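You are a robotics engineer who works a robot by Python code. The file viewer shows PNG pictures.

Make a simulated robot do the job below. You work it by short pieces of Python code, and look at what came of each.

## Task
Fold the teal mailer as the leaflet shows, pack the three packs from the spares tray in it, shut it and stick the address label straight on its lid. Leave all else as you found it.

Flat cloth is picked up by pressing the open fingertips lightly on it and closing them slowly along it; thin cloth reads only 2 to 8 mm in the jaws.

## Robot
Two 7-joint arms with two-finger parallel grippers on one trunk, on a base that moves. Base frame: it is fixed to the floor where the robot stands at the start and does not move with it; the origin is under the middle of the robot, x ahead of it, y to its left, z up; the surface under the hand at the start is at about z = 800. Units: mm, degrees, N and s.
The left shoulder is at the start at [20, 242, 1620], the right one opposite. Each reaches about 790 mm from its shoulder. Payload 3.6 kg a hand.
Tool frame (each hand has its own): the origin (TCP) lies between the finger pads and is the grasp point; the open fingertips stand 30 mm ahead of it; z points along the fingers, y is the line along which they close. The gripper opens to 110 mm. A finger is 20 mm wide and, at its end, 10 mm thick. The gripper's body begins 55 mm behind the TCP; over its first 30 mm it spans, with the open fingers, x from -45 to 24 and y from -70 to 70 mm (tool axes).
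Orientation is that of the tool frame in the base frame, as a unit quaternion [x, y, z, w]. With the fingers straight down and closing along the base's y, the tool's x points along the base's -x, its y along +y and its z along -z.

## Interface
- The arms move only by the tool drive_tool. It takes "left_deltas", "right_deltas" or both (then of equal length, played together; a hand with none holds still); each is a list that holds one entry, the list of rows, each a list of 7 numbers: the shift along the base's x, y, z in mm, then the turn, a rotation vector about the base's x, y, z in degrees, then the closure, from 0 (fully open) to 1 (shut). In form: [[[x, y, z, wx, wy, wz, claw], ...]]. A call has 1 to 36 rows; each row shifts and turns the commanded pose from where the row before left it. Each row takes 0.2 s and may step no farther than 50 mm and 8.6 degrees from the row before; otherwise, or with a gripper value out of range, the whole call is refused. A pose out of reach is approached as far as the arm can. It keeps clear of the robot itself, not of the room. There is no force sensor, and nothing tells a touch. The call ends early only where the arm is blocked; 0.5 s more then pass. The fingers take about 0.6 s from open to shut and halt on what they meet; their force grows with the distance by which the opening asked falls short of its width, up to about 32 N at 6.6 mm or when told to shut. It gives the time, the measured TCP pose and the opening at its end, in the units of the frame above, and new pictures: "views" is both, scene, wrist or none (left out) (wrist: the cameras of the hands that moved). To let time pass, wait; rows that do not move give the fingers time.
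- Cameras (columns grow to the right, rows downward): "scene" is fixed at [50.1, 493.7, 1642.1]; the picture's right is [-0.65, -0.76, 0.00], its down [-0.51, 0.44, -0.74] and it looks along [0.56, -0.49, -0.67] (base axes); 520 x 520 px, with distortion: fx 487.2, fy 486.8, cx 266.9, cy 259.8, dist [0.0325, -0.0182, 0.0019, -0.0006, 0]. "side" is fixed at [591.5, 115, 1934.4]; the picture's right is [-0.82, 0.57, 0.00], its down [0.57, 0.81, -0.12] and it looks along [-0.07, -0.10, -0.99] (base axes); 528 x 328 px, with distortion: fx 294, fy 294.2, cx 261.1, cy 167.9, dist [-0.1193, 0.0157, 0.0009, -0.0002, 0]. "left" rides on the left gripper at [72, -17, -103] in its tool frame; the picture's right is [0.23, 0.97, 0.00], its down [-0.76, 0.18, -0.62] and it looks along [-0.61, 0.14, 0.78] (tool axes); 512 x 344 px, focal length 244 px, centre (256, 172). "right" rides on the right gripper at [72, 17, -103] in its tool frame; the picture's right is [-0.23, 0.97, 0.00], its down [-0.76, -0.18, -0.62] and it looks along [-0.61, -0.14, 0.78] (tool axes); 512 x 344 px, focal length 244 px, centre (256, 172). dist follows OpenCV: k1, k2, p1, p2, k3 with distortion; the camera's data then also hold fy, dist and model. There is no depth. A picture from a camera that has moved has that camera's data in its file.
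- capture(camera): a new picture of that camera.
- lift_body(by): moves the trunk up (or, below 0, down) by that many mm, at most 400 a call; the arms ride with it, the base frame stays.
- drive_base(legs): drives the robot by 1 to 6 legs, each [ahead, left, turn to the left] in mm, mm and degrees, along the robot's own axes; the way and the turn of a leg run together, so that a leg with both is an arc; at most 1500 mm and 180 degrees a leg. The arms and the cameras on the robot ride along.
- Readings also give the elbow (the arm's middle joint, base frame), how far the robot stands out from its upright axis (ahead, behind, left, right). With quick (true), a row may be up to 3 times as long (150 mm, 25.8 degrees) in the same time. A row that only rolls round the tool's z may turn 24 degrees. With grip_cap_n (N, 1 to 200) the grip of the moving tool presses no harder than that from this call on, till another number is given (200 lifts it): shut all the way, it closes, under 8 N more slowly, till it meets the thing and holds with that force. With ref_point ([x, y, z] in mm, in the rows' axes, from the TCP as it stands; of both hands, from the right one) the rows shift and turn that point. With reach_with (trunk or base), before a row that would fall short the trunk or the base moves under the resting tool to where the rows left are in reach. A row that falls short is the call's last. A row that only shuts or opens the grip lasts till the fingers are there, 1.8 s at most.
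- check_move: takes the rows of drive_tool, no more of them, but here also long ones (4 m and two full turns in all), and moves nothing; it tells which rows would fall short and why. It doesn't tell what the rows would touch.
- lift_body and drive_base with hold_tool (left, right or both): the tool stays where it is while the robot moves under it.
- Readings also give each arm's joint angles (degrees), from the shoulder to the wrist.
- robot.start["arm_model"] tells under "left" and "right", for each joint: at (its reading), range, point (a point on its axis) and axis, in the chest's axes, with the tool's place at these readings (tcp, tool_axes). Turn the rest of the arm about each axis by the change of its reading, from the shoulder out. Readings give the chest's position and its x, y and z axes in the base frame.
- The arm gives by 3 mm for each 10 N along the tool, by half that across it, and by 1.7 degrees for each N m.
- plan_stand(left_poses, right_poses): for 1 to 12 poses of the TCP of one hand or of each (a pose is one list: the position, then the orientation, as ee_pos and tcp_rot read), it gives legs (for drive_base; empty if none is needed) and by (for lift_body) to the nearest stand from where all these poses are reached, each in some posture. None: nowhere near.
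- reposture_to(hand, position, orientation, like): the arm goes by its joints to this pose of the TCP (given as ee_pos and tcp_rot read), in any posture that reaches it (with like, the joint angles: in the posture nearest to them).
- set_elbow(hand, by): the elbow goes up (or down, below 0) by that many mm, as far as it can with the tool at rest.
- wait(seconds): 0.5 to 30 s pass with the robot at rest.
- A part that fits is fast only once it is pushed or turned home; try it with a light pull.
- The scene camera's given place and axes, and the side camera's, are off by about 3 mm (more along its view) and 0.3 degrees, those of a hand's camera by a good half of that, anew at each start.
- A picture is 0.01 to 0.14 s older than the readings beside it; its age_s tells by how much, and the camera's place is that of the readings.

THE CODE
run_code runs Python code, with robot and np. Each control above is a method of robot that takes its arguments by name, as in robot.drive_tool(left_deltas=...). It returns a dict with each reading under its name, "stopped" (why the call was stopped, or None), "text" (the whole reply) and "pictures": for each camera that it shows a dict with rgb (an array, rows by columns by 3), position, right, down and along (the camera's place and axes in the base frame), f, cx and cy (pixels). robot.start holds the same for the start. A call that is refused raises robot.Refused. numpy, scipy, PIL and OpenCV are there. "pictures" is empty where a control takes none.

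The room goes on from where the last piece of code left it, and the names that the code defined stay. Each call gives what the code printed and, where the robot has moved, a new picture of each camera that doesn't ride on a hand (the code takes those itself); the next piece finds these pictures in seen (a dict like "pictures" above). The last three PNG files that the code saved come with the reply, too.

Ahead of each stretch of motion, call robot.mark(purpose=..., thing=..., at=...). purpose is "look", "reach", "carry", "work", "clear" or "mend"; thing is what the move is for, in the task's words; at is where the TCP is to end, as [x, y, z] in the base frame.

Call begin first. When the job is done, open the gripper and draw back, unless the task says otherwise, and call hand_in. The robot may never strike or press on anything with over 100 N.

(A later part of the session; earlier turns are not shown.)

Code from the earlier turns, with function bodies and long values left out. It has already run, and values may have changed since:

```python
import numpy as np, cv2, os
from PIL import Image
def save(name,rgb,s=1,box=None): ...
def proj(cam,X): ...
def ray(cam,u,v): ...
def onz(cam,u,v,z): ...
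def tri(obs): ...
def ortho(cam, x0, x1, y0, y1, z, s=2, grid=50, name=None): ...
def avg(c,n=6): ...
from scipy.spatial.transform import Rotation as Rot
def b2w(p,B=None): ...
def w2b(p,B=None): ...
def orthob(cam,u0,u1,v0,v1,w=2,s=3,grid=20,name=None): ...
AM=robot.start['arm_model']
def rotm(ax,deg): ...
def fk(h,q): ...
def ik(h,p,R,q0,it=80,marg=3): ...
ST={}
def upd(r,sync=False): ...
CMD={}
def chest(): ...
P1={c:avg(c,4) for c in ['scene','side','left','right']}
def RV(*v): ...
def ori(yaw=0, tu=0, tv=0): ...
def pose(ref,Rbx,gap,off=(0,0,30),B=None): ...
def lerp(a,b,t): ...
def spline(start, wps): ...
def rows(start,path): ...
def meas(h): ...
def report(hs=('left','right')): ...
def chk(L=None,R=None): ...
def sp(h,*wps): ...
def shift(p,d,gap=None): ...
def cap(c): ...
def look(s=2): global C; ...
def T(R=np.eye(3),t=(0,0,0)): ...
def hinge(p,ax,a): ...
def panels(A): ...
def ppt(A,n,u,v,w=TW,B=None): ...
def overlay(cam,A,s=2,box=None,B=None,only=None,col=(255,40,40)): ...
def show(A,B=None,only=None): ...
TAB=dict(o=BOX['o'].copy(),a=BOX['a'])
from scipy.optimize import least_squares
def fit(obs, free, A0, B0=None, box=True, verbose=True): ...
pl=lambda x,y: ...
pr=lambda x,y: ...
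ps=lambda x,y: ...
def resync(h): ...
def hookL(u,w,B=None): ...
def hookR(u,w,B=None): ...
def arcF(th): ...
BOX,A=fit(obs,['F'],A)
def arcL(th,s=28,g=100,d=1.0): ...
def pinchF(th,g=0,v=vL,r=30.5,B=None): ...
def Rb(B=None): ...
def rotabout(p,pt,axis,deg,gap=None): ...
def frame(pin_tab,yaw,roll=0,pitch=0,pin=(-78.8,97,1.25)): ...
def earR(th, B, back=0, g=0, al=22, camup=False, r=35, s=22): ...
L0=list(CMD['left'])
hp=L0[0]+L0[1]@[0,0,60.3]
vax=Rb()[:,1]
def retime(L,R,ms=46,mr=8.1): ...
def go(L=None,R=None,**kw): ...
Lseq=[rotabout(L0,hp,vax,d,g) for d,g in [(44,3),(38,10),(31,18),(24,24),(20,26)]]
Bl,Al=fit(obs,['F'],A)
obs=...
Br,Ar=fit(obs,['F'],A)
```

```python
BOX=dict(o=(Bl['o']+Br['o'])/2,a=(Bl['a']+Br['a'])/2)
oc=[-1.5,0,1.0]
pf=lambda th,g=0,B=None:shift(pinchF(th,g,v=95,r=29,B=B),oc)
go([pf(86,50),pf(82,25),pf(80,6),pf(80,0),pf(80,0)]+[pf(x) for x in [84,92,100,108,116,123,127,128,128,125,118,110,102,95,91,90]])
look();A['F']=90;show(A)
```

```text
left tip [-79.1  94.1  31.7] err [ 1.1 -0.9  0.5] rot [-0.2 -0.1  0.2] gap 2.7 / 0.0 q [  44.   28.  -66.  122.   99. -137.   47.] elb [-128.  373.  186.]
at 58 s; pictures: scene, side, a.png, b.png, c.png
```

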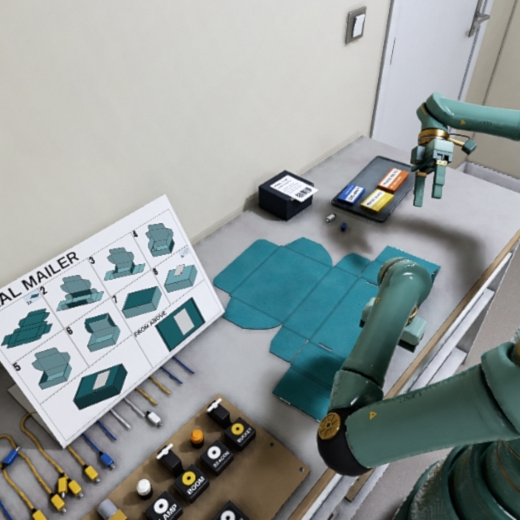

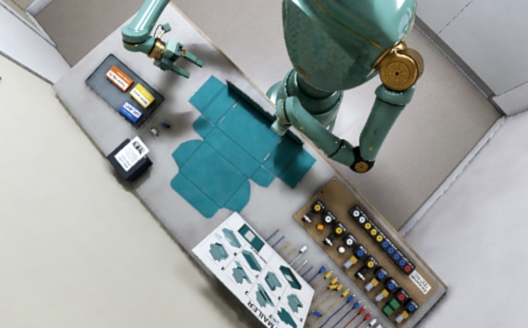

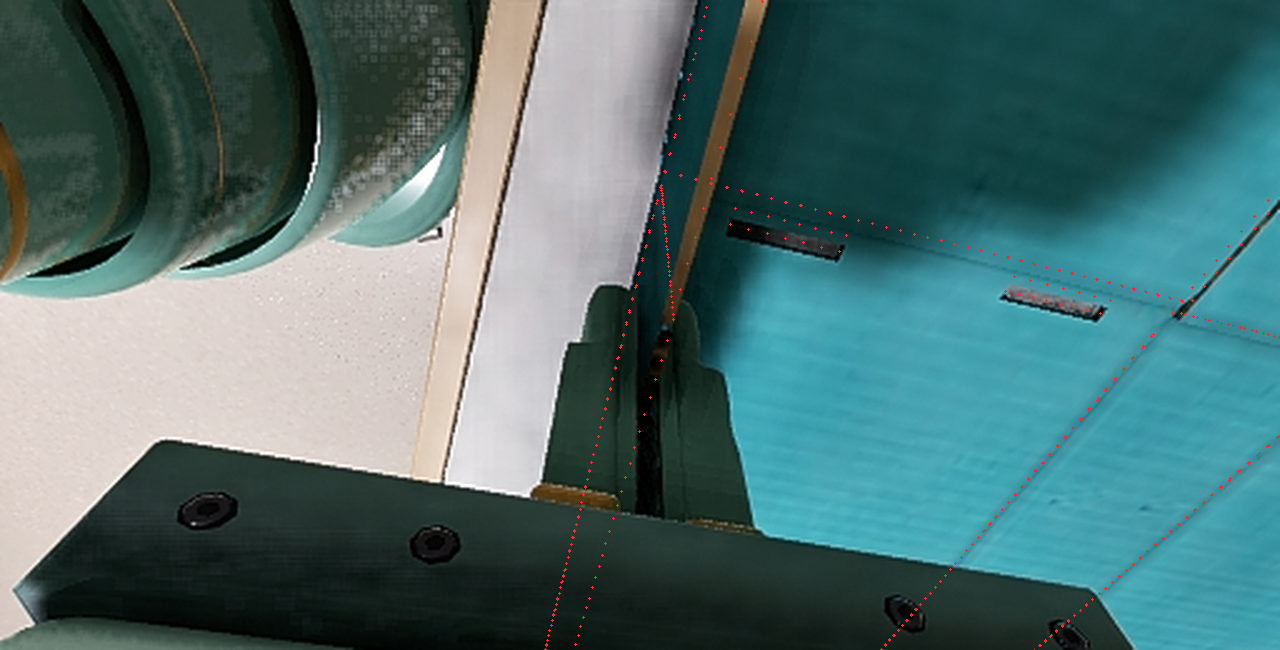

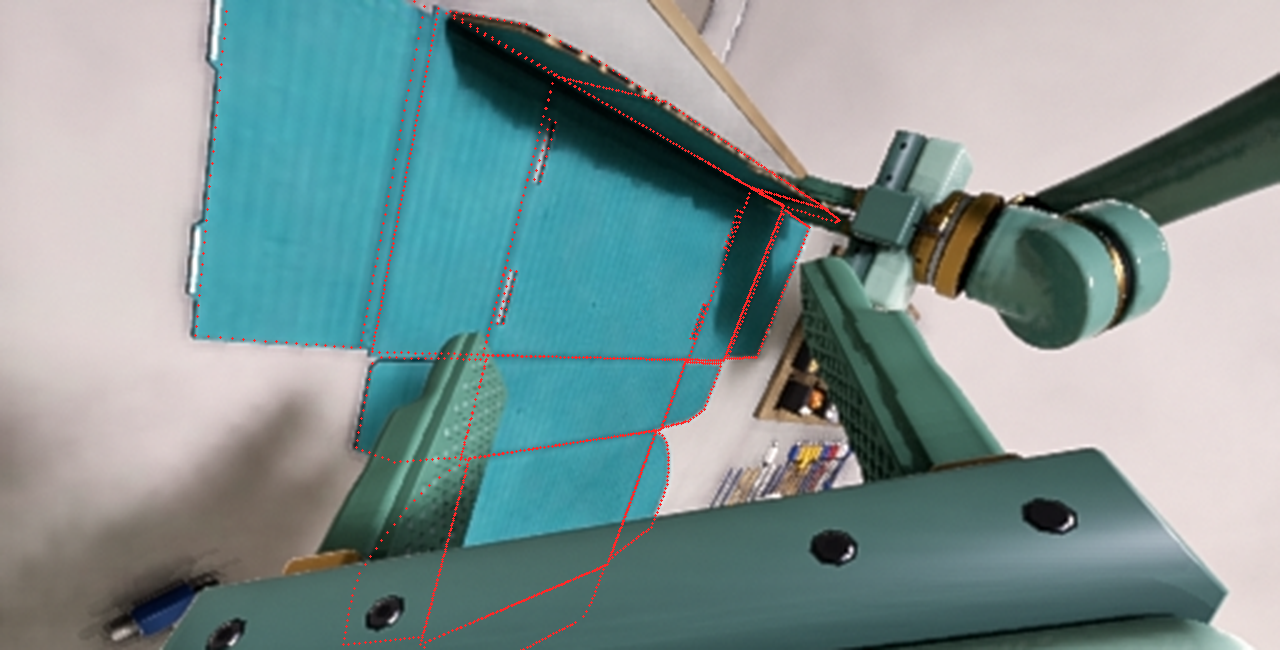

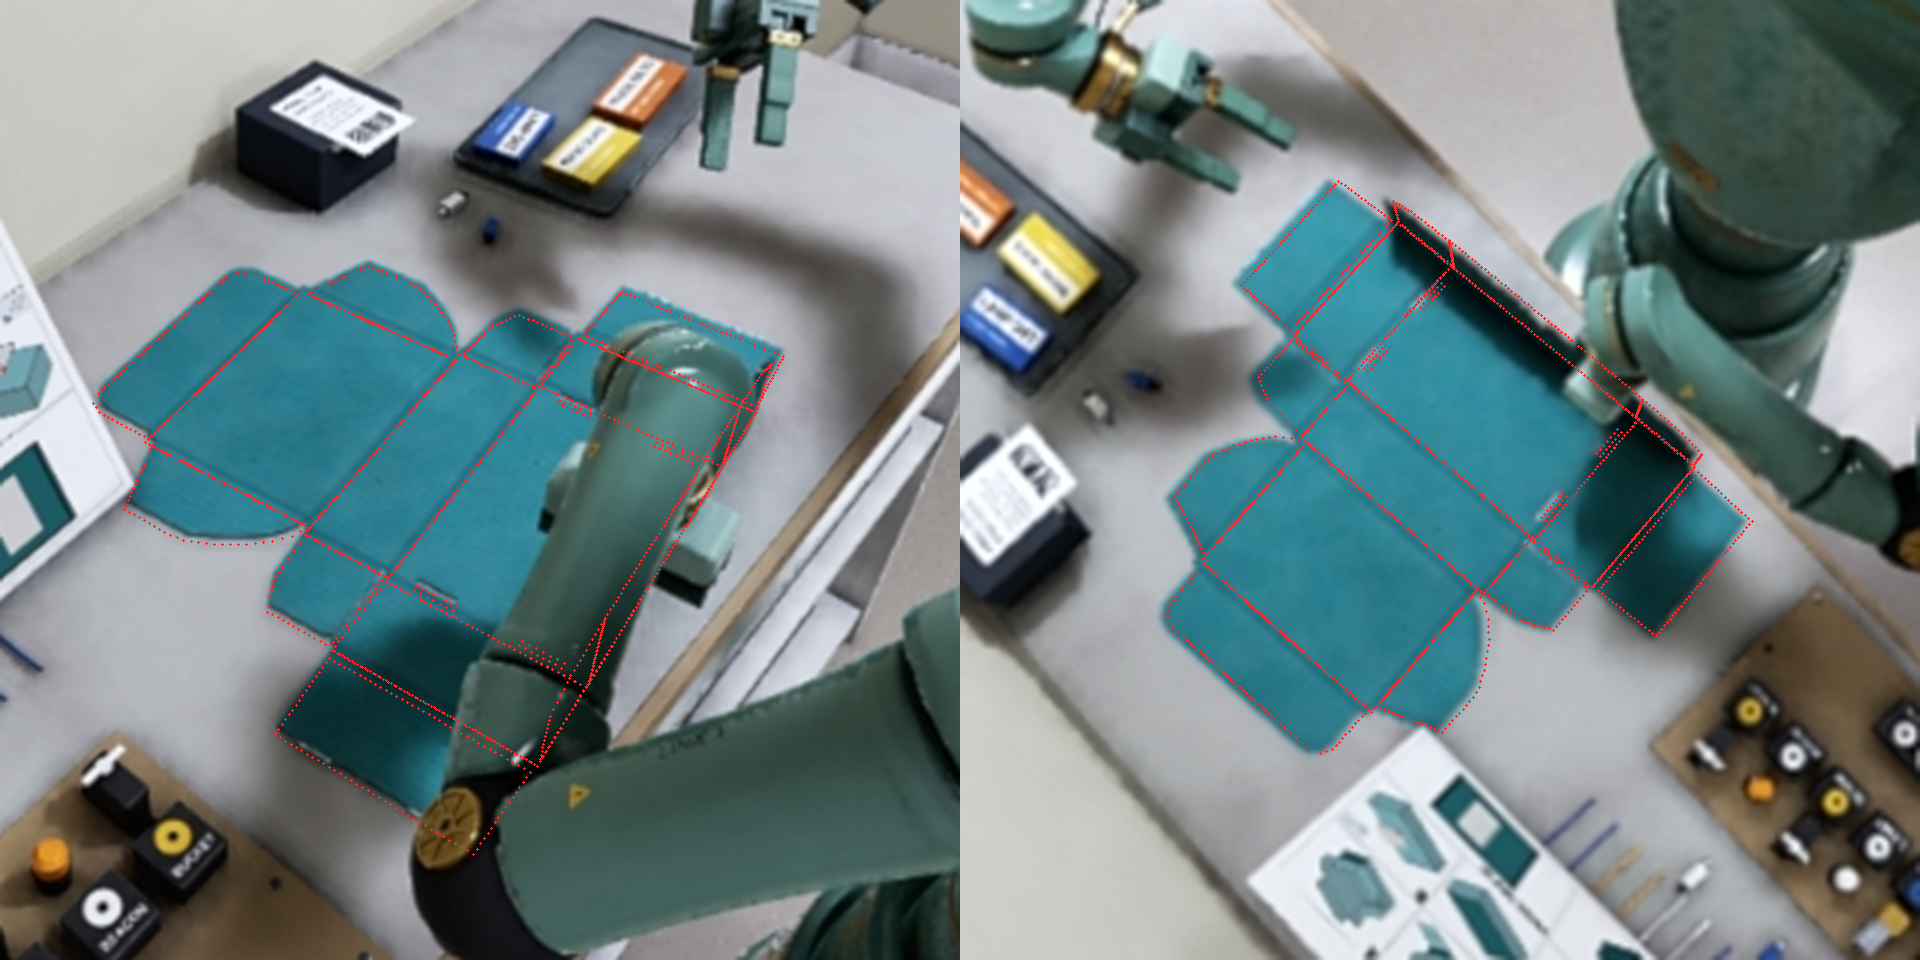

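```python
print(w2b(b2w([-78.8,95,1.25]),TAB))
BA=frame([-135,88,62],-14,roll=14,pin=(-78.8,95,1.25))
Bm=frame([-145,89,28],3,roll=6,pin=(-78.8,95,1.25))
L=sp('left',(pf(86,B=Bm),4),(pf(80,B=BA),7))
chk(L)
BF=frame([-135,88,90],-14,roll=8,pitch=-8,pin=(-78.8,95,1.25))
pre=earR(0,BA,back=70,g=70)
n=len(L)
chk(L+[L[-1]]*6+[pf(80-18*s,B=BF) for s in np.linspace(0,1,12)],[CMD['right']]*n+sp('right',(pre,5))+[earR(0,BA,g=70)]+[earR(128*s,BF) for s in np.linspace(0,1,12)])
```

```text
[-149.27482856   92.14892321    1.25      ]
left 11 max step 8.7 3.6
every row is in reach
left 29 max step 31.7 10.0
right 29 max step 70.0 13.7
every row is in reach
at 58 s; pictures: scene, side
```

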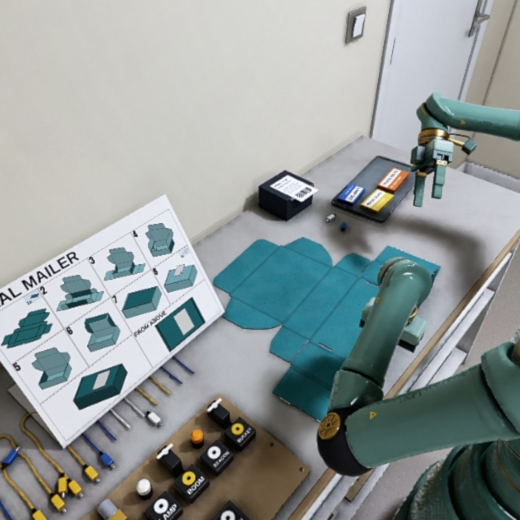

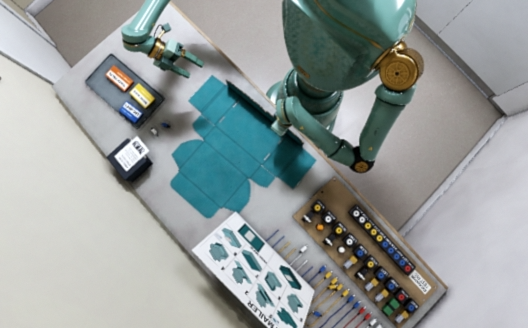

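```python
robot.mark(purpose='carry',thing='teal mailer, lifted to free its back wall',at=[float(x) for x in L[-1][0]])
go(L)
BOX=frame([-135,88,62],-14,roll=14,pitch=-5,pin=(-78.8,95,1.25));A['F']=85
look();show(A)
```

```text
left tip [-67.8  98.1  89. ] err [ 1.   0.7 -1.8] rot [-0.2 -0.1  0.2] gap 2.7 / 0.0 q [  36.   35.  -49.  135.   94. -125.   13.] elb [-158.  415.  184.]
at 60 s; pictures: scene, side, a.png, b.png, c.png
```

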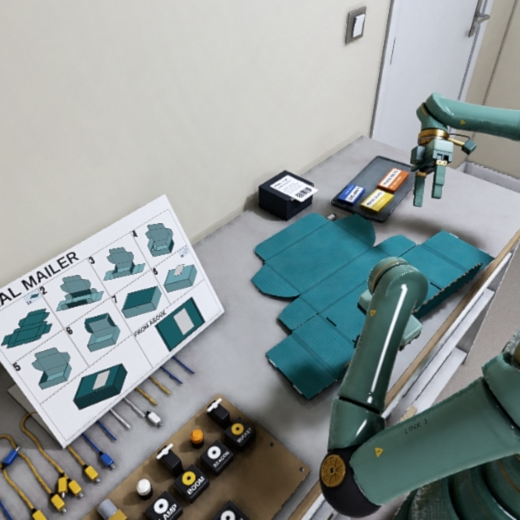

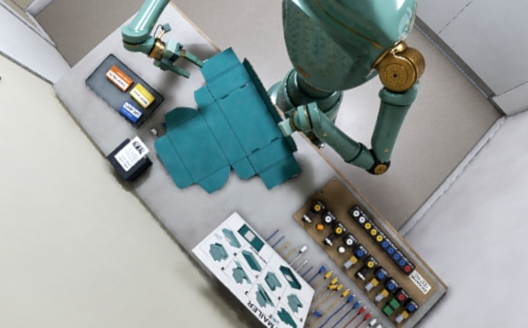

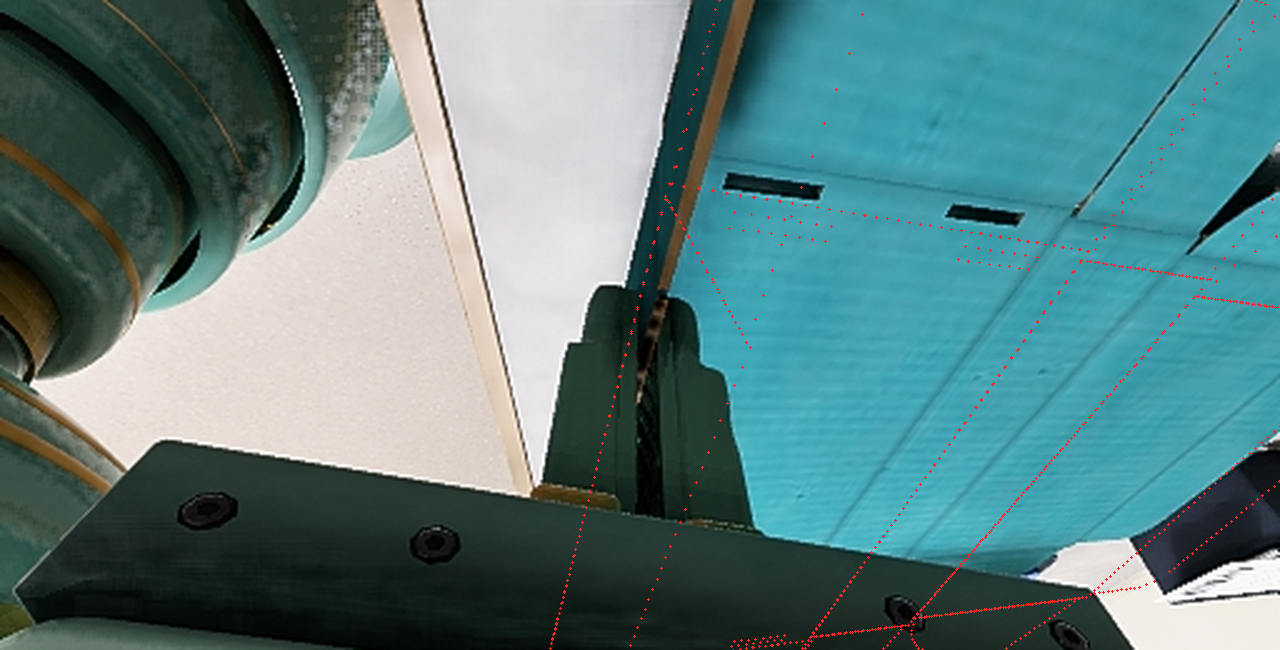

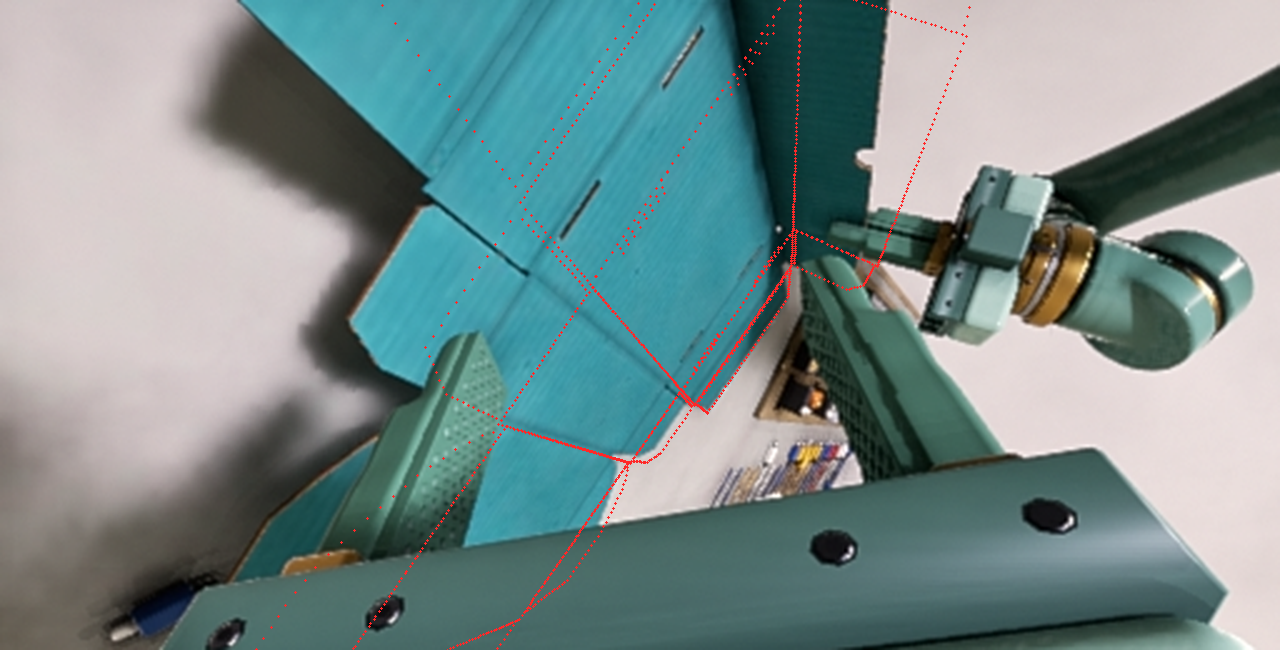

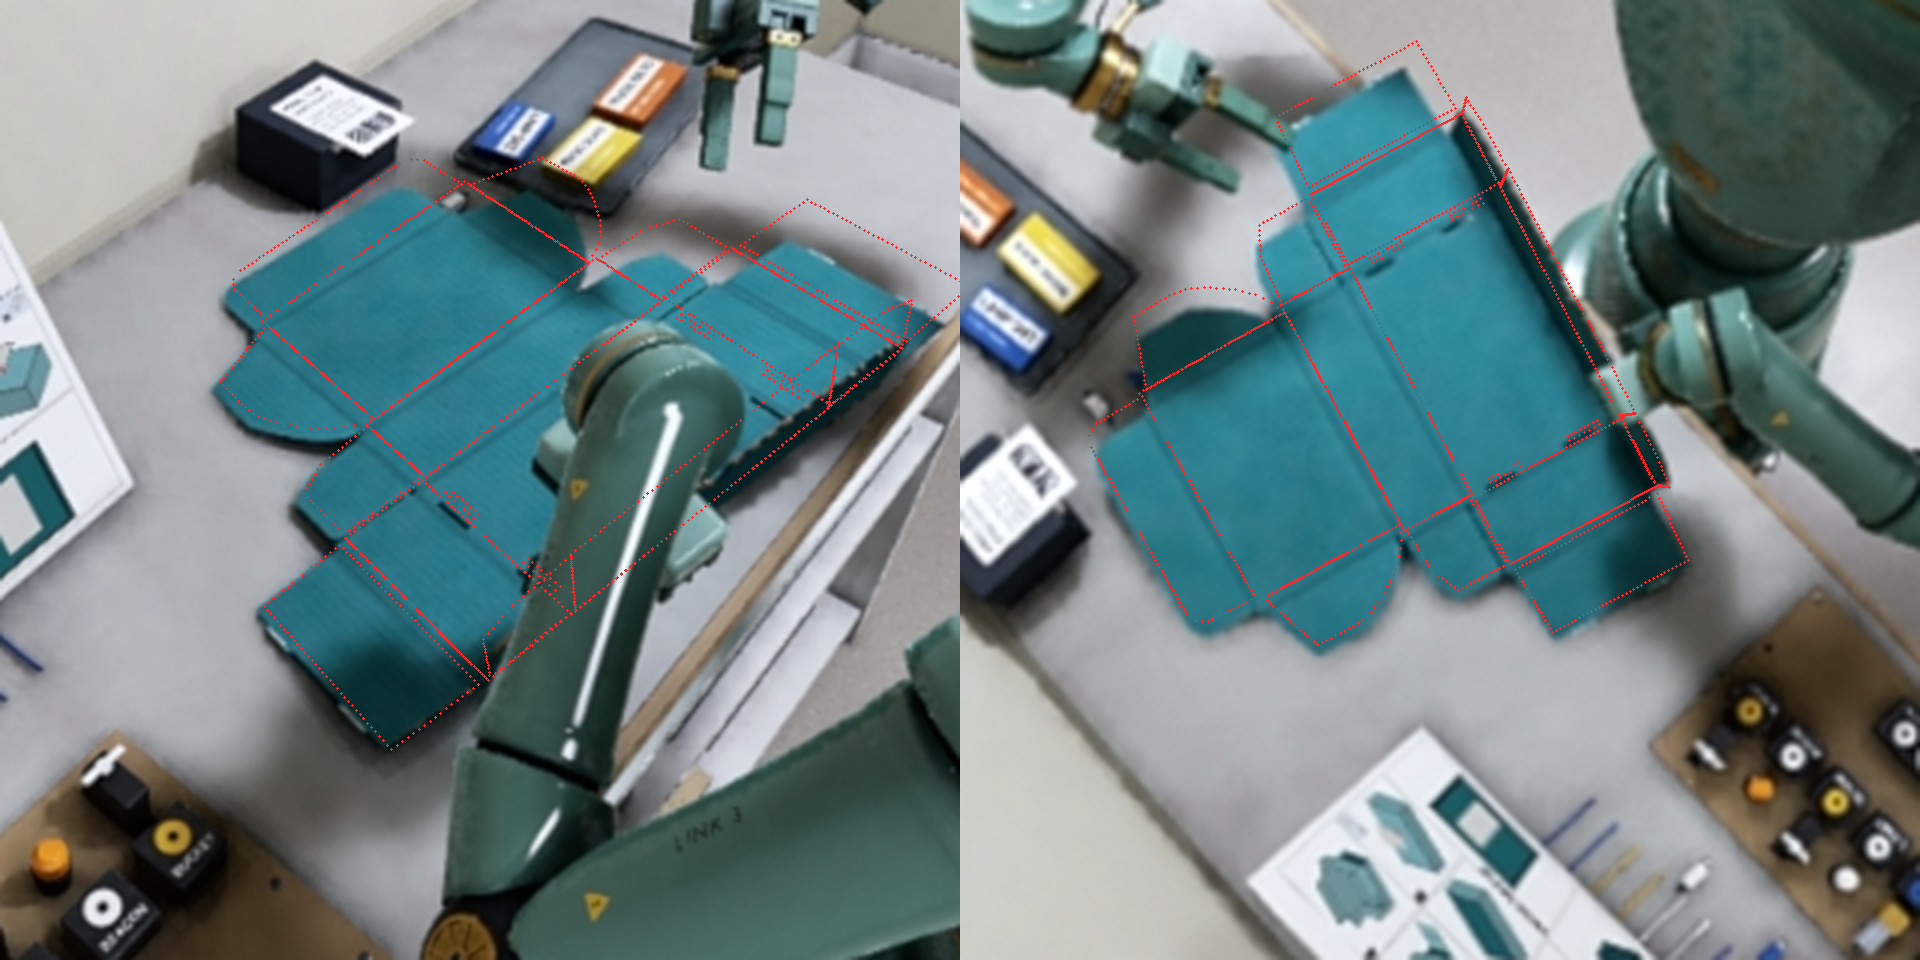

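```python
def fit6(obs,free,A0,B0=None,pw=1e-2):
    B0=B0 or BOX
    def unpack(x):
        R=Rb(B0)@RV(*x[3:6]);B=dict(o=B0['o']+x[:3],R=R,a=np.degrees(np.arctan2(R[1,0],R[0,0])));Ax=dict(A0);Ax.update(dict(zip(free,x[6:])));return B,Ax
    x0=np.r_[np.zeros(6),[A0.get(k,0.) for k in free]]
    def res(x):
        B,Ax=unpack(x);pn=panels(Ax);r=[]
        for o in obs:
            M=pn[o[2]][0];X=b2w(M[:3,:3]@np.array([o[3],o[4],o[5] if len(o)>5 else 2.5])+M[:3,3],B)
            r+=list((proj(o[0],X)-o[1])*((X-o[0]['position'])@o[0]['along'])/o[0]['f'])
        return np.r_[r,(x-x0)*pw]
    s=least_squares(res,x0,loss='soft_l1',f_scale=2);B,Ax=unpack(s.x)
    e=Rot.from_matrix(Rb(TAB).T@B['R']).as_euler('ZXY',degrees=True)
    print('o',np.round(w2b(B['o'],TAB),1),'yaw,roll,pitch',np.round([e[0],-e[1],-e[2]],1),{k:round(float(Ax[k]),1) for k in free},'res',np.round(s.fun[:2*len(obs)].reshape(-1,2),1).tolist())
    return B,Ax
obs=[(*pl(724,188),'base',-58,113.5),(*pl(819,199),'base',-26,113.5),(*pl(947,218),'base',26,113.5),(*pl(1017,226),'base',58,113.5),(*pl(1187,254),'B',151.3,112),
(*pr(701,28),'base',-58,-115.7),(*pr(664,88),'base',-26,-115.7),(*pr(598,181),'base',26,-115.7),(*pr(562,238),'base',58,-115.7),(*pr(240,3),'iR',73.5,-272.3),(*pr(425,189),'sR',78.5,-195),(*pr(352,320),'eBR',133.5,-193.5),(*pr(382,369),'eBR',146,-168),
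(*pr(888,2),'F',-151.3,-100,1.25),(*pr(874,150),'F',-151.3,-10.5,1.25),
(*ps(257,614),'iL',73.5,272.3),(*ps(385,750),'iL',-73.5,272.3),(*ps(786,240),'iR',73.5,-272.3),(*ps(213,390),'wL',277,176),(*ps(532,191),'wR',277,-176),(*ps(580,288),'lid',153,-112),(*ps(364,436),'lid',153,112),(*ps(293,508),'eBL',133.5,193.5),(*ps(440,214),'lid',307,-110),(*ps(250,337),'lid',307,110),
(*ps(1138,338),'wR',277,-176),(*ps(1320,657),'wL',277,176),(*ps(1405,68),'iR',-73.5,-272.3),(*ps(1555,637),'iL',73.5,272.3)]
obs.pop(13)
BOX,A=fit6(obs,['F','B','lid','wR','wL','sR','sL','eBR'],A)
for n,u,v in [('eBR',114,-141),('eBR',133,-193),('wR',277,-176),('wR',222,-175),('lid',307,-110),('lid',307,110),('tuck',373,90),('tuck',373,-90),('lid',151,-112),('lid',151,112),('iL',73,272),('iR',73,-272)]:
    print(n,u,v,np.round(w2b(ppt(A,n,u,v),TAB)))
show(A)
a=Image.fromarray(P1['scene']['rgb']).crop((300,195,390,255)).resize((900,600),Image.LANCZOS);b=Image.fromarray(C['scene']['rgb']).crop((300,195,390,255)).resize((900,600),Image.LANCZOS)
c=Image.fromarray(P1['side']['rgb']).crop((130,100,205,150)).resize((900,600),Image.LANCZOS);d=Image.fromarray(C['side']['rgb']).crop((130,100,205,150)).resize((900,600),Image.LANCZOS)
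Image.fromarray(np.vstack([np.hstack([a,b]),np.hstack([c,d])])).save('d.png')
```

```text
o [-77.6 -22.5  49.7] yaw,roll,pitch [-13.    9.8  -6.4] {'F': 74.3, 'B': 3.6, 'lid': -2.3, 'wR': 0.1, 'wL': 7.5, 'sR': 0.3, 'sL': 2.2, 'eBR': -0.8} res [[1.0, 0.4], [-0.1, 0.6], [-0.1, -0.3], [-0.7, -0.1], [-0.1, 0.7], [1.0, 0.4], [-0.7, -0.0], [-0.2, 0.6], [-1.7, 0.7], [-1.9, -1.6], [1.5, 0.0], [-1.0, 1.1], [-0.1, 0.6], [-0.4, -0.2], [-1.3, -0.4], [0.3, 1.1], [-0.6, -0.9], [-4.5, -0.2], [-4.5, -0.4], [-5.4, 2.0], [-1.0, -0.6], [1.3, -0.3], [8.2, -1.6], [2.2, 1.0], [3.8, -0.9], [1.7, -1.4], [4.1, -1.6], [0.8, 1.6]]
eBR 114 -141 [   1. -185.   64.]
eBR 133 -193 [   8. -239.   72.]
wR 277 -176 [ 152. -257.   58.]
wR 222 -175 [  99. -243.   63.]
lid 307 -110 [ 195. -201.   44.]
lid 307 110 [244.  10.   7.]
tuck 373 90 [303. -25.   4.]
tuck 373 -90 [ 263. -198.   35.]
lid 151 -112 [  44. -166.   58.]
lid 151 112 [93. 49. 20.]
iL 73 272 [ 54. 222.   2.]
iR 73 -272 [ -67. -301.   90.]
at 60 s; pictures: b.png, c.png, d.png
```

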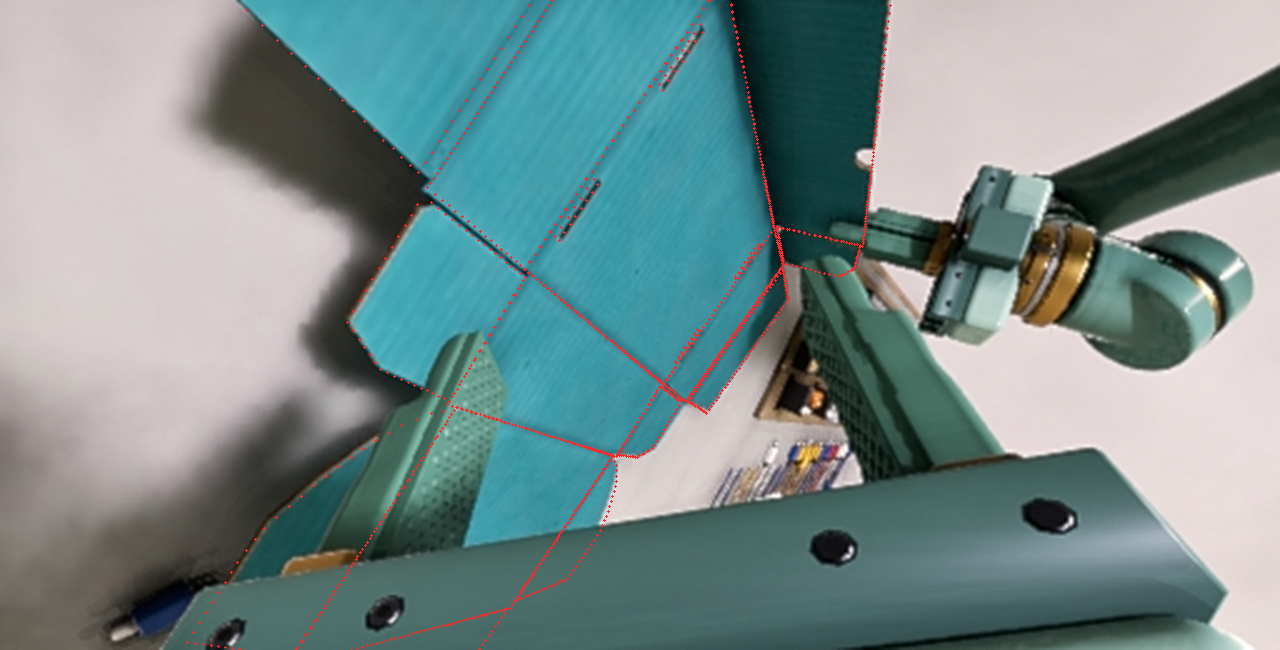

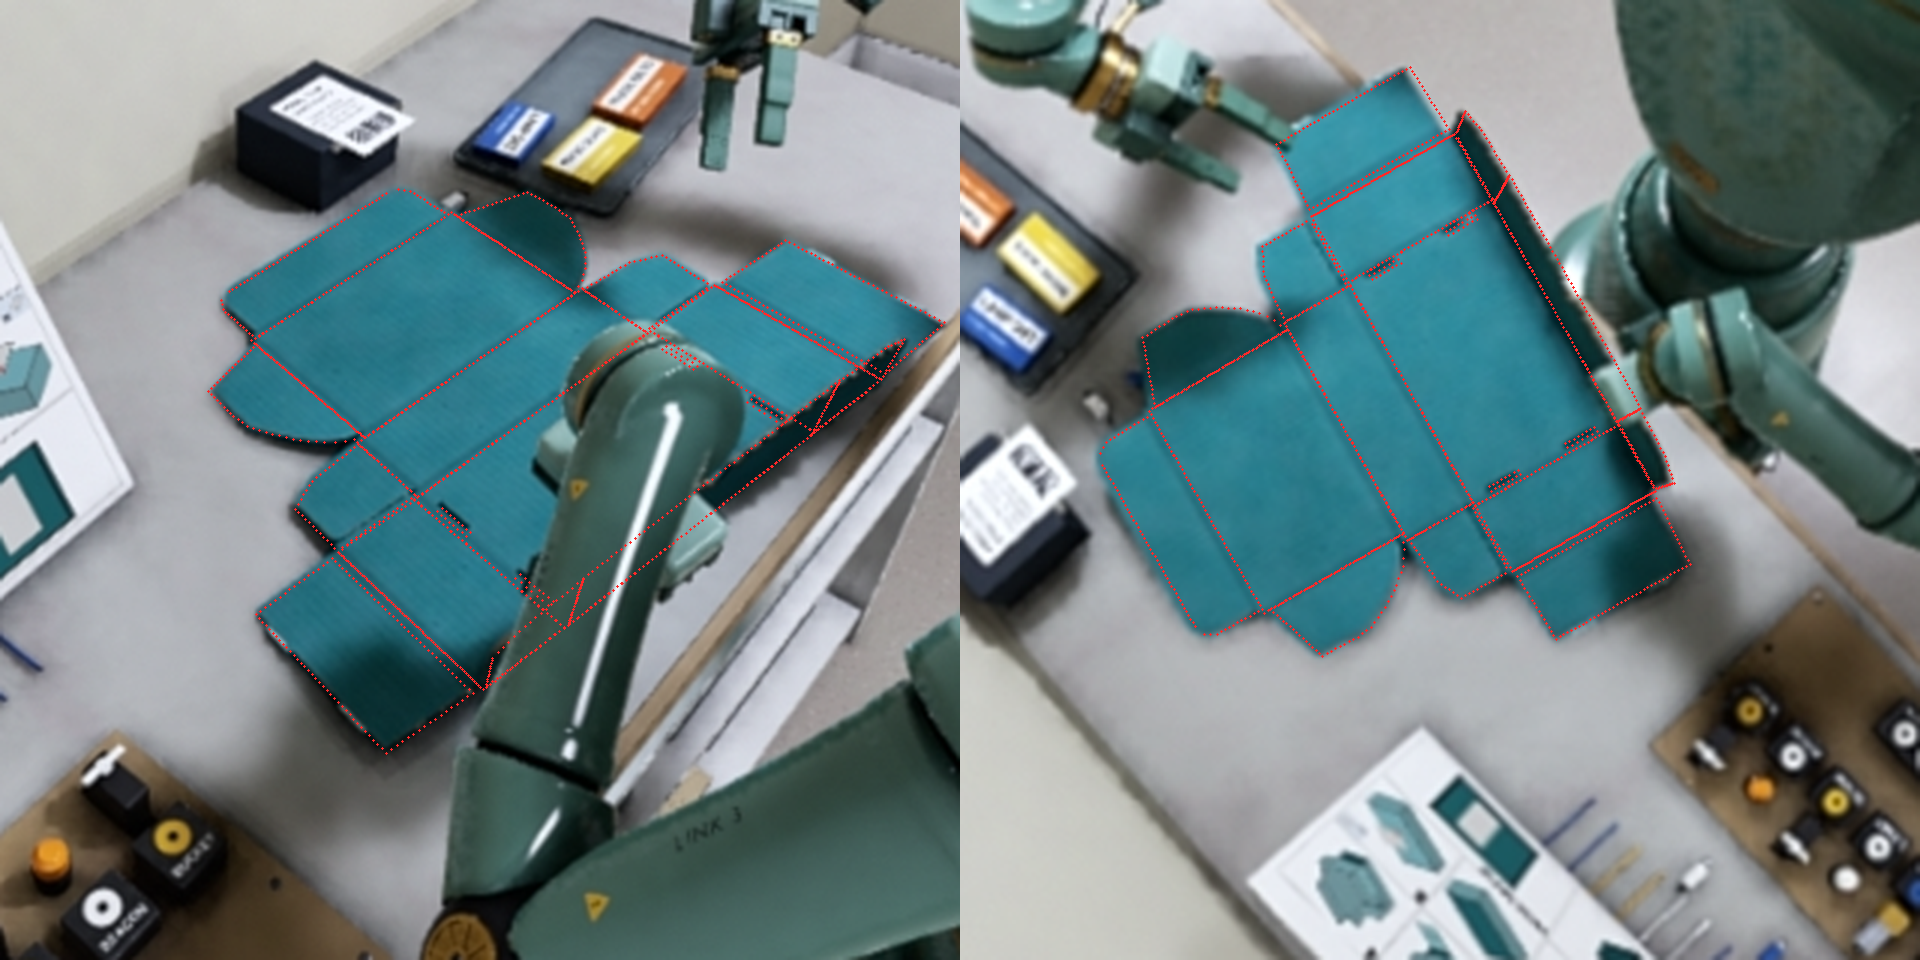

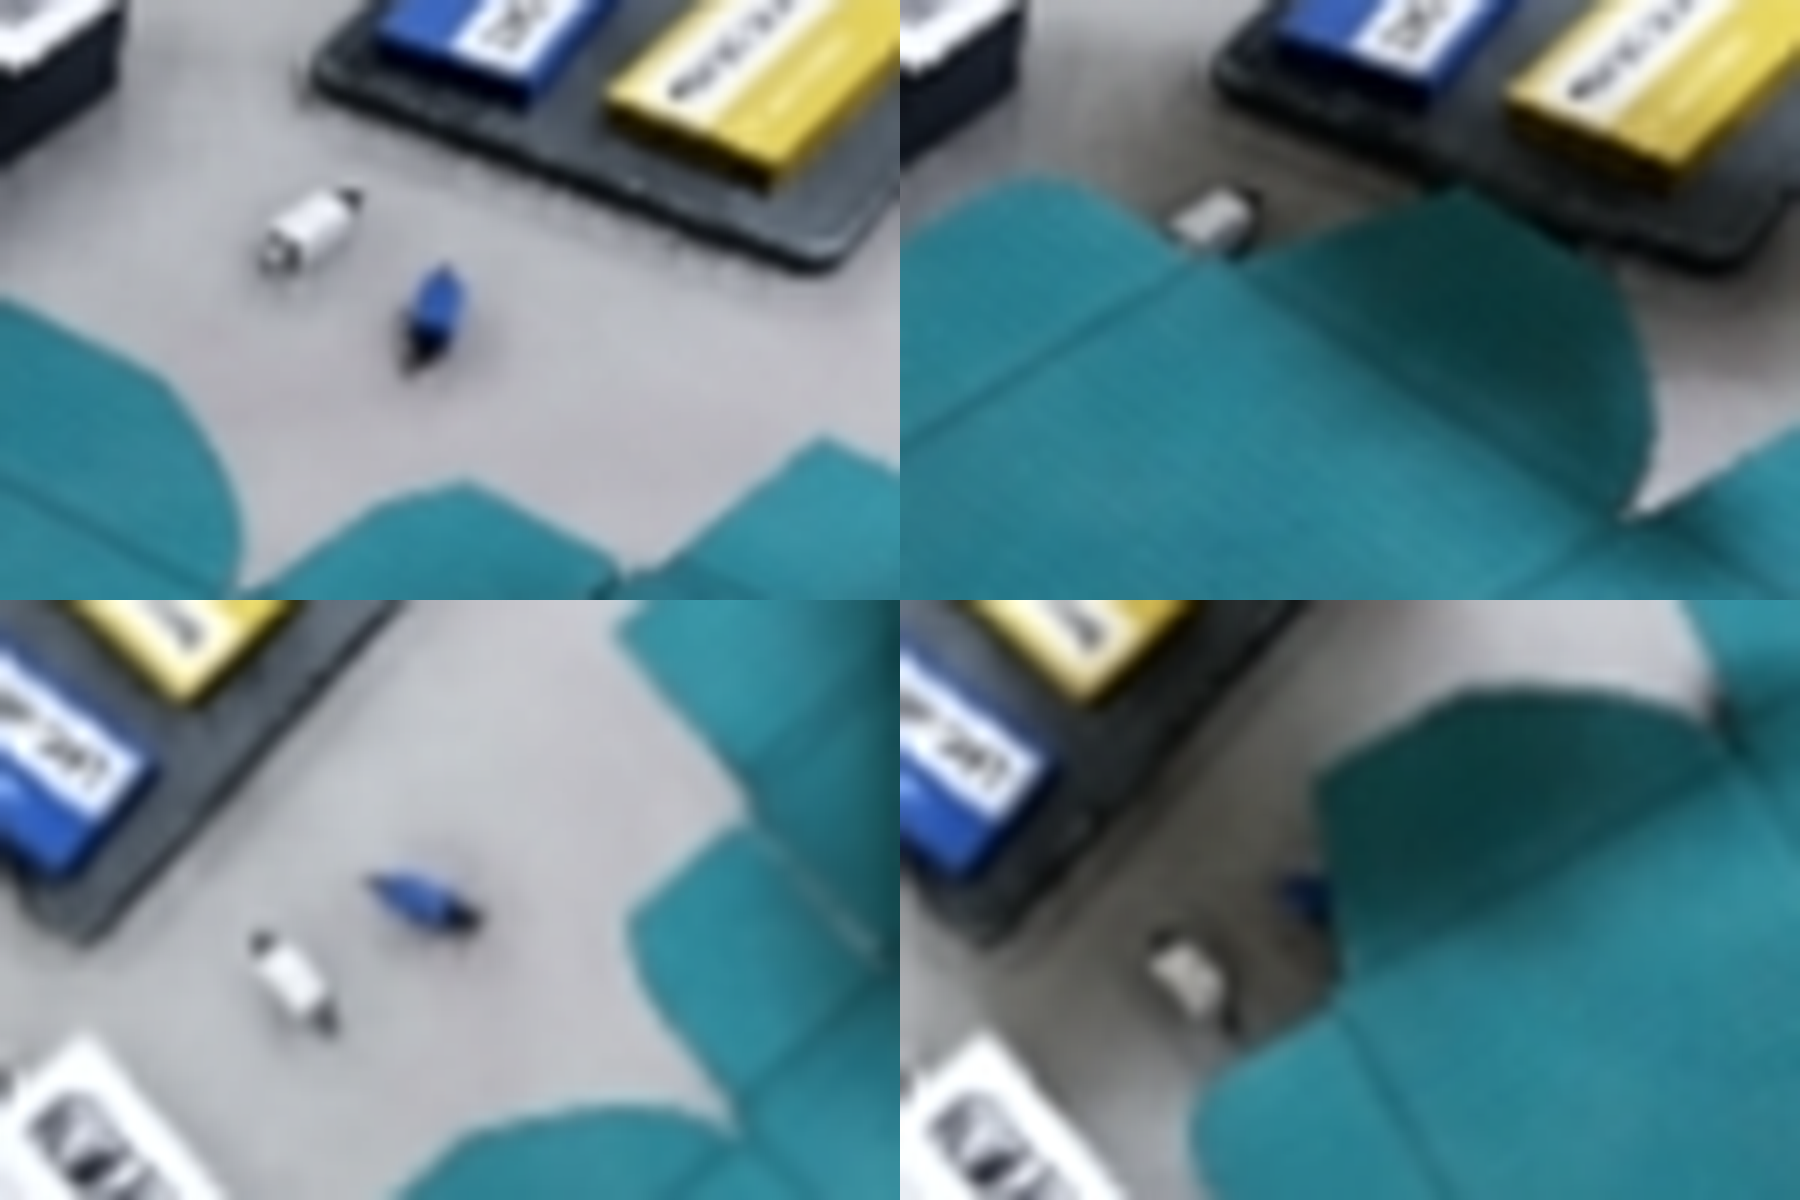

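```python
def rotframe(B,pt,axis,deg,d=(0,0,0)):
    R=rotm(axis,deg);Rn=R@Rb(B);return dict(R=Rn,o=pt+R@(B['o']-pt)+np.array(d,float),a=np.degrees(np.arctan2(Rn[1,0],Rn[0,0])))
pin=b2w([-78.8,95,1.25])
BG=rotframe(BOX,pin,Rb()[:,1],2.3,(0,0,18))
kw=dict(al=28,r=38,s=28)
pre=earR(2,BG,back=62,g=60,**kw)
Lup=[CMD['left'][0]+[0,0,18],CMD['left'][1],1.0]
m1=lerp(CMD['right'],pre,0.6);m1[0]=m1[0]+Rb(TAB)@[10,-22,12]
L=sp('left',(Lup,5));R=sp('right',(m1,5),(pre,5))
chk(L+[Lup]*6+[rotabout(Lup,pin+[0,0,18],Rb(BG)[:,1],-12*s) for s in np.linspace(0,1,12)],R+[earR(2,BG,g=60,**kw)]+[earR(2+127*s,BG,**kw) for s in np.linspace(0,1,12)])
for p in R: print(np.round(w2b(p[0]+p[1]@[0,0,30],BG)),np.round(w2b(p[0]+p[1]@[72,17,-103],BG)), min(np.round(w2b(p[0]+p[1]@[x,y,-55],TAB)[2]) for x in(-45,24) for y in(-70,70)))
```

```text
left 23 max step 5.3 1.1
right 23 max step 62.0 11.5
left hand would fall short: row 23 (row 23: joint 4 at its end (1 is at the shoulder); short by 5.0 mm and 2.0 degrees; the last pose is in reach with the trunk moved by 50.0 mm; with reach_with the robot looks for a place from which the rows are in reach)
right hand would fall short: row 2, 3, 4, 5, 6, 7, 8, 9, 10, 11 (row 2: joint 5 at its end (1 is at the shoulder); short by 14.0 mm and 5.0 degrees; another posture of the arm reaches the last pose; with reach_with the robot looks for a place from which the rows are in reach)
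[  84. -221.   99.] [  93. -361.  160.] 182.0
[  95. -225.   90.] [ 105. -366.  145.] 164.0
[ 109. -228.   78.] [ 119. -372.  126.] 140.0
[ 123. -230.   65.] [ 131. -377.  106.] 117.0
[ 131. -230.   54.] [ 138. -378.   88.] 97.0
[ 135. -225.   42.] [ 140. -374.   72.] 77.0
[ 139. -218.   29.] [ 142. -368.   54.] 54.0
[ 142. -210.   16.] [ 143. -361.   37.] 33.0
[ 145. -204.    7.] [ 144. -356.   25.] 18.0
[ 146. -202.    4.] [ 144. -353.   21.] 12.0
at 60 s; pictures: scene, side
```

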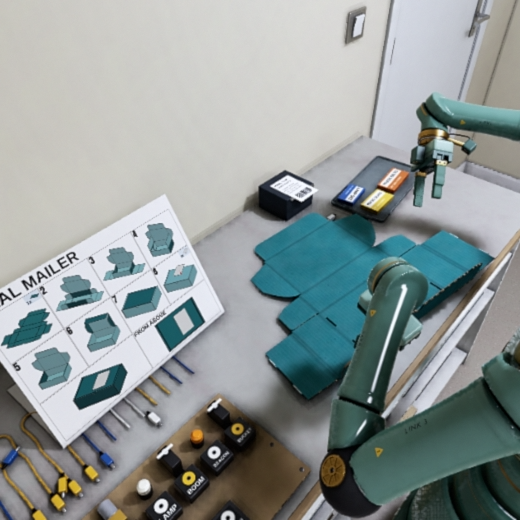

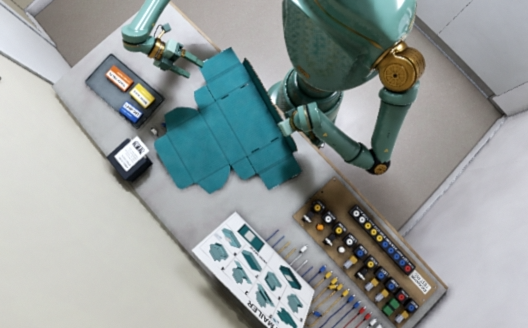

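```python
def tochest(p):
    c,Rc=chest();return Rc.T@(p[0]-c),Rc.T@p[1]
def sols(h,p,n=60,seed=0):
    rng=np.random.default_rng(seed);lim=np.array(AM[h]['range']);out=[];pc,Rc_=tochest(p);c,Rc=chest()
    for i in range(n):
        q0=rng.uniform(lim[:,0],lim[:,1]) if i%2 else np.clip(np.array(ST[h+'_joint angles'])+rng.normal(0,30,7),lim[:,0],lim[:,1])
        q,e=ik(h,pc,Rc_,q0,marg=1)
        if e<1: out.append(np.r_[q,w2b(c+Rc@fk(h,q)[2][3],TAB)])
    out=np.array(out)
    if len(out): out=out[np.lexsort((out[:,9],np.sign(out[:,5])))]
    return out
np.set_printoptions(suppress=True,linewidth=170)
for p in [pre,earR(2,BG,**kw),earR(128,BG,**kw)]:
    s=sols('right',p);print(np.round(s[::max(1,len(s)//10)]));print()
```

```text
[]

[[  47.   18.   -5.   35.  159. -153.   56. -205. -337.  196.]
 [  47.   20.  -13.   35.  162. -147.   50. -206. -345.  199.]
 [  47.   20.  -14.   35.  162. -147.   50. -206. -345.  200.]
 [  47.   21.  -15.   35.  162. -146.   49. -206. -347.  201.]
 [  47.   21.  -16.   35.  163. -145.   48. -206. -348.  201.]
 [  47.   21.  -17.   35.  163. -145.   48. -206. -348.  201.]
 [  47.   21.  -17.   35.  163. -145.   48. -206. -349.  201.]
 [  48.   21.  -17.   35.  163. -145.   48. -206. -349.  201.]
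 [  48.   21.  -17.   35.  163. -145.   48. -206. -349.  201.]
 [  48.   21.  -17.   35.  163. -145.   48. -206. -349.  202.]
 [  48.   21.  -17.   35.  163. -145.   48. -206. -349.  202.]
 [  71.   31. -116.   35. -132. -120.   10. -169. -381.  274.]
 [  58.   31.  -68.   35.  -74.  124.  118. -194. -382.  237.]]

[[   9.   -1.   19.  123.  101. -127.  -47. -381. -248.   97.]
 [  17.  -17.   32.  123.  111. -159.  -36. -342. -163.  114.]
 [   4.   21.    6.  123.   97.  -96.  -51. -405. -357.  117.]
 [   4.   42.   -8.  123.   95.  -70.  -54. -401. -446.  171.]
 [  11.   58.  -23.  123.   93.  -50.  -56. -379. -499.  233.]
 [  25.   68.  -43.  123.   93.  -35.  -57. -355. -522.  283.]
 [  37.   71.  -58.  123.   93.  -28.  -57. -342. -529.  307.]
 [  46.   72.  -69.  123.   93.  -24.  -58. -334. -531.  322.]
 [  57.   73.  -81.  123.   93.  -20.  -58. -325. -533.  336.]
 [  72.   73.  -98.  123.   93.  -14.  -59. -314. -533.  355.]
 [ 104.   68. -136.  123. -156.   -1. -171. -279. -523.  404.]
 [ 104.   68. -136.  123.   21.    1.   11. -279. -523.  404.]]
at 60 s; pictures: none, as the robot has not moved
```

```python
def move_with(p,B1,B2):
    R=Rb(B2)@Rb(B1).T;return [B2['o']+R@(p[0]-B1['o']),R@p[1],p[2]]
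def plan_air(pin_tab,yaw,roll,al):
    B1=frame(pin_tab,yaw,roll=roll,pitch=-6.4,pin=(-78.8,95,1.25))
    Lq=move_with(CMD['left'],BOX,B1);pn=b2w(pin_tab,TAB)
    BG=rotframe(B1,pn,Rb(B1)[:,1],np.degrees((pin_tab[2]-60)/452))
    kw=dict(al=al,r=38,s=28)
    pre=earR(2,BG,back=62,g=60,**kw)
    m1=lerp(CMD['right'],pre,0.55);m1[0]=pre[0]+Rb(TAB)@[10,-25,95]
    L=sp('left',(Lq,10));R=[CMD['right']]*2+sp('right',(m1,8),(pre,5))
    return B1,BG,Lq,pn,kw,pre,L,R
for args in [([-110,125,82],-24,13,26),([-110,125,82],-30,13,28),([-100,125,82],-27,14,26)]:
    B1,BG,Lq,pn,kw,pre,L,R=plan_air(*args);print(args)
    chk(L+[Lq]*6+[rotabout(Lq,pn,Rb(BG)[:,1],-12*s) for s in np.linspace(0,1,12)],R+[earR(2,BG,g=60,**kw)]+[earR(2+127*s,BG,**kw) for s in np.linspace(0,1,12)])
    print('low corner',min(np.round(w2b(pre[0]+pre[1]@[x,y,-55],TAB)[2]) for x in(-45,24) for y in(-70,70)),'wrist',np.round(w2b(pre[0]+pre[1]@[0,0,-190],TAB)))
    print([np.round(w2b(b2w(p,BG),TAB)).tolist() for p in [(74,272,0),(373,-107,0),(373,100,0),(277,-177,0),(-74,-272,0),(-100,-194,65)]])
for px in [(284,10),(286,35),(292,52),(305,66),(325,78)]:
    print(px,[np.round(w2b(onz(C['side'],*px,z),TAB)).tolist() for z in (1000,1100,1200)])
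```

```text
([-110, 125, 82], -24, 13, 26)
left 28 max step 9.4 1.7
right 28 max step 62.0 11.5
right hand would fall short: row 5, 6, 7, 8, 9, 10, 11, 12 (row 5: joint 5 at its end (1 is at the shoulder); short by 5.0 mm and 3.0 degrees; another posture of the arm reaches the last pose; with reach_with the robot looks for a place from which the rows are in reach)
low corner 52.0 wrist [ -22. -454.  149.]
[[95.0, 216.0, 17.0], [210.0, -251.0, 56.0], [293.0, -67.0, 9.0], [98.0, -272.0, 87.0], [-251.0, -204.0, 163.0], [-228.0, -114.0, 212.0]]
([-110, 125, 82], -30, 13, 28)
left 28 max step 9.5 2.6
right 28 max step 62.0 11.5
right hand would fall short: row 5, 6, 7, 8, 9, 10, 11, 12, 27, 28 (row 5: joint 5 at its end (1 is at the shoulder); short by 7.0 mm and 3.0 degrees; the last pose is in reach with the trunk moved by 50.0 mm; with reach_with the robot looks for a place from which the rows are in reach)
low corner 51.0 wrist [ -73. -461.  147.]
[[104.0, 194.0, 17.0], [169.0, -283.0, 56.0], [270.0, -108.0, 9.0], [55.0, -291.0, 87.0], [-285.0, -187.0, 163.0], [-253.0, -101.0, 212.0]]
([-100, 125, 82], -27, 14, 26)
left 28 max step 10.3 2.2
right 28 max step 62.0 11.5
right hand would fall short: row 5, 6, 7, 8, 9, 10, 11, 12 (row 5: joint 5 at its end (1 is at the shoulder); short by 6.0 mm and 4.0 degrees; another posture of the arm reaches the last pose; with reach_with the robot looks for a place from which the rows are in reach)
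low corner 59.0 wrist [ -42. -457.  158.]
[[109.0, 204.0, 14.0], [200.0, -268.0, 60.0], [291.0, -89.0, 10.0], [87.0, -282.0, 91.0], [-258.0, -195.0, 169.0], [-230.0, -106.0, 216.0]]
(284, 10) [[-412.0, -201.0, 200.0], [-355.0, -153.0, 300.0], [-299.0, -105.0, 400.0]]
(286, 35) [[-346.0, -123.0, 200.0], [-297.0, -84.0, 300.0], [-247.0, -44.0, 400.0]]
(292, 52) [[-316.0, -62.0, 200.0], [-270.0, -29.0, 300.0], [-223.0, 4.0, 400.0]]
(305, 66) [[-312.0, 6.0, 200.0], [-266.0, 31.0, 300.0], [-221.0, 57.0, 400.0]]
(325, 78) [[-332.0, 83.0, 200.0], [-284.0, 100.0, 300.0], [-236.0, 118.0, 400.0]]
at 60 s; pictures: scene, side
```

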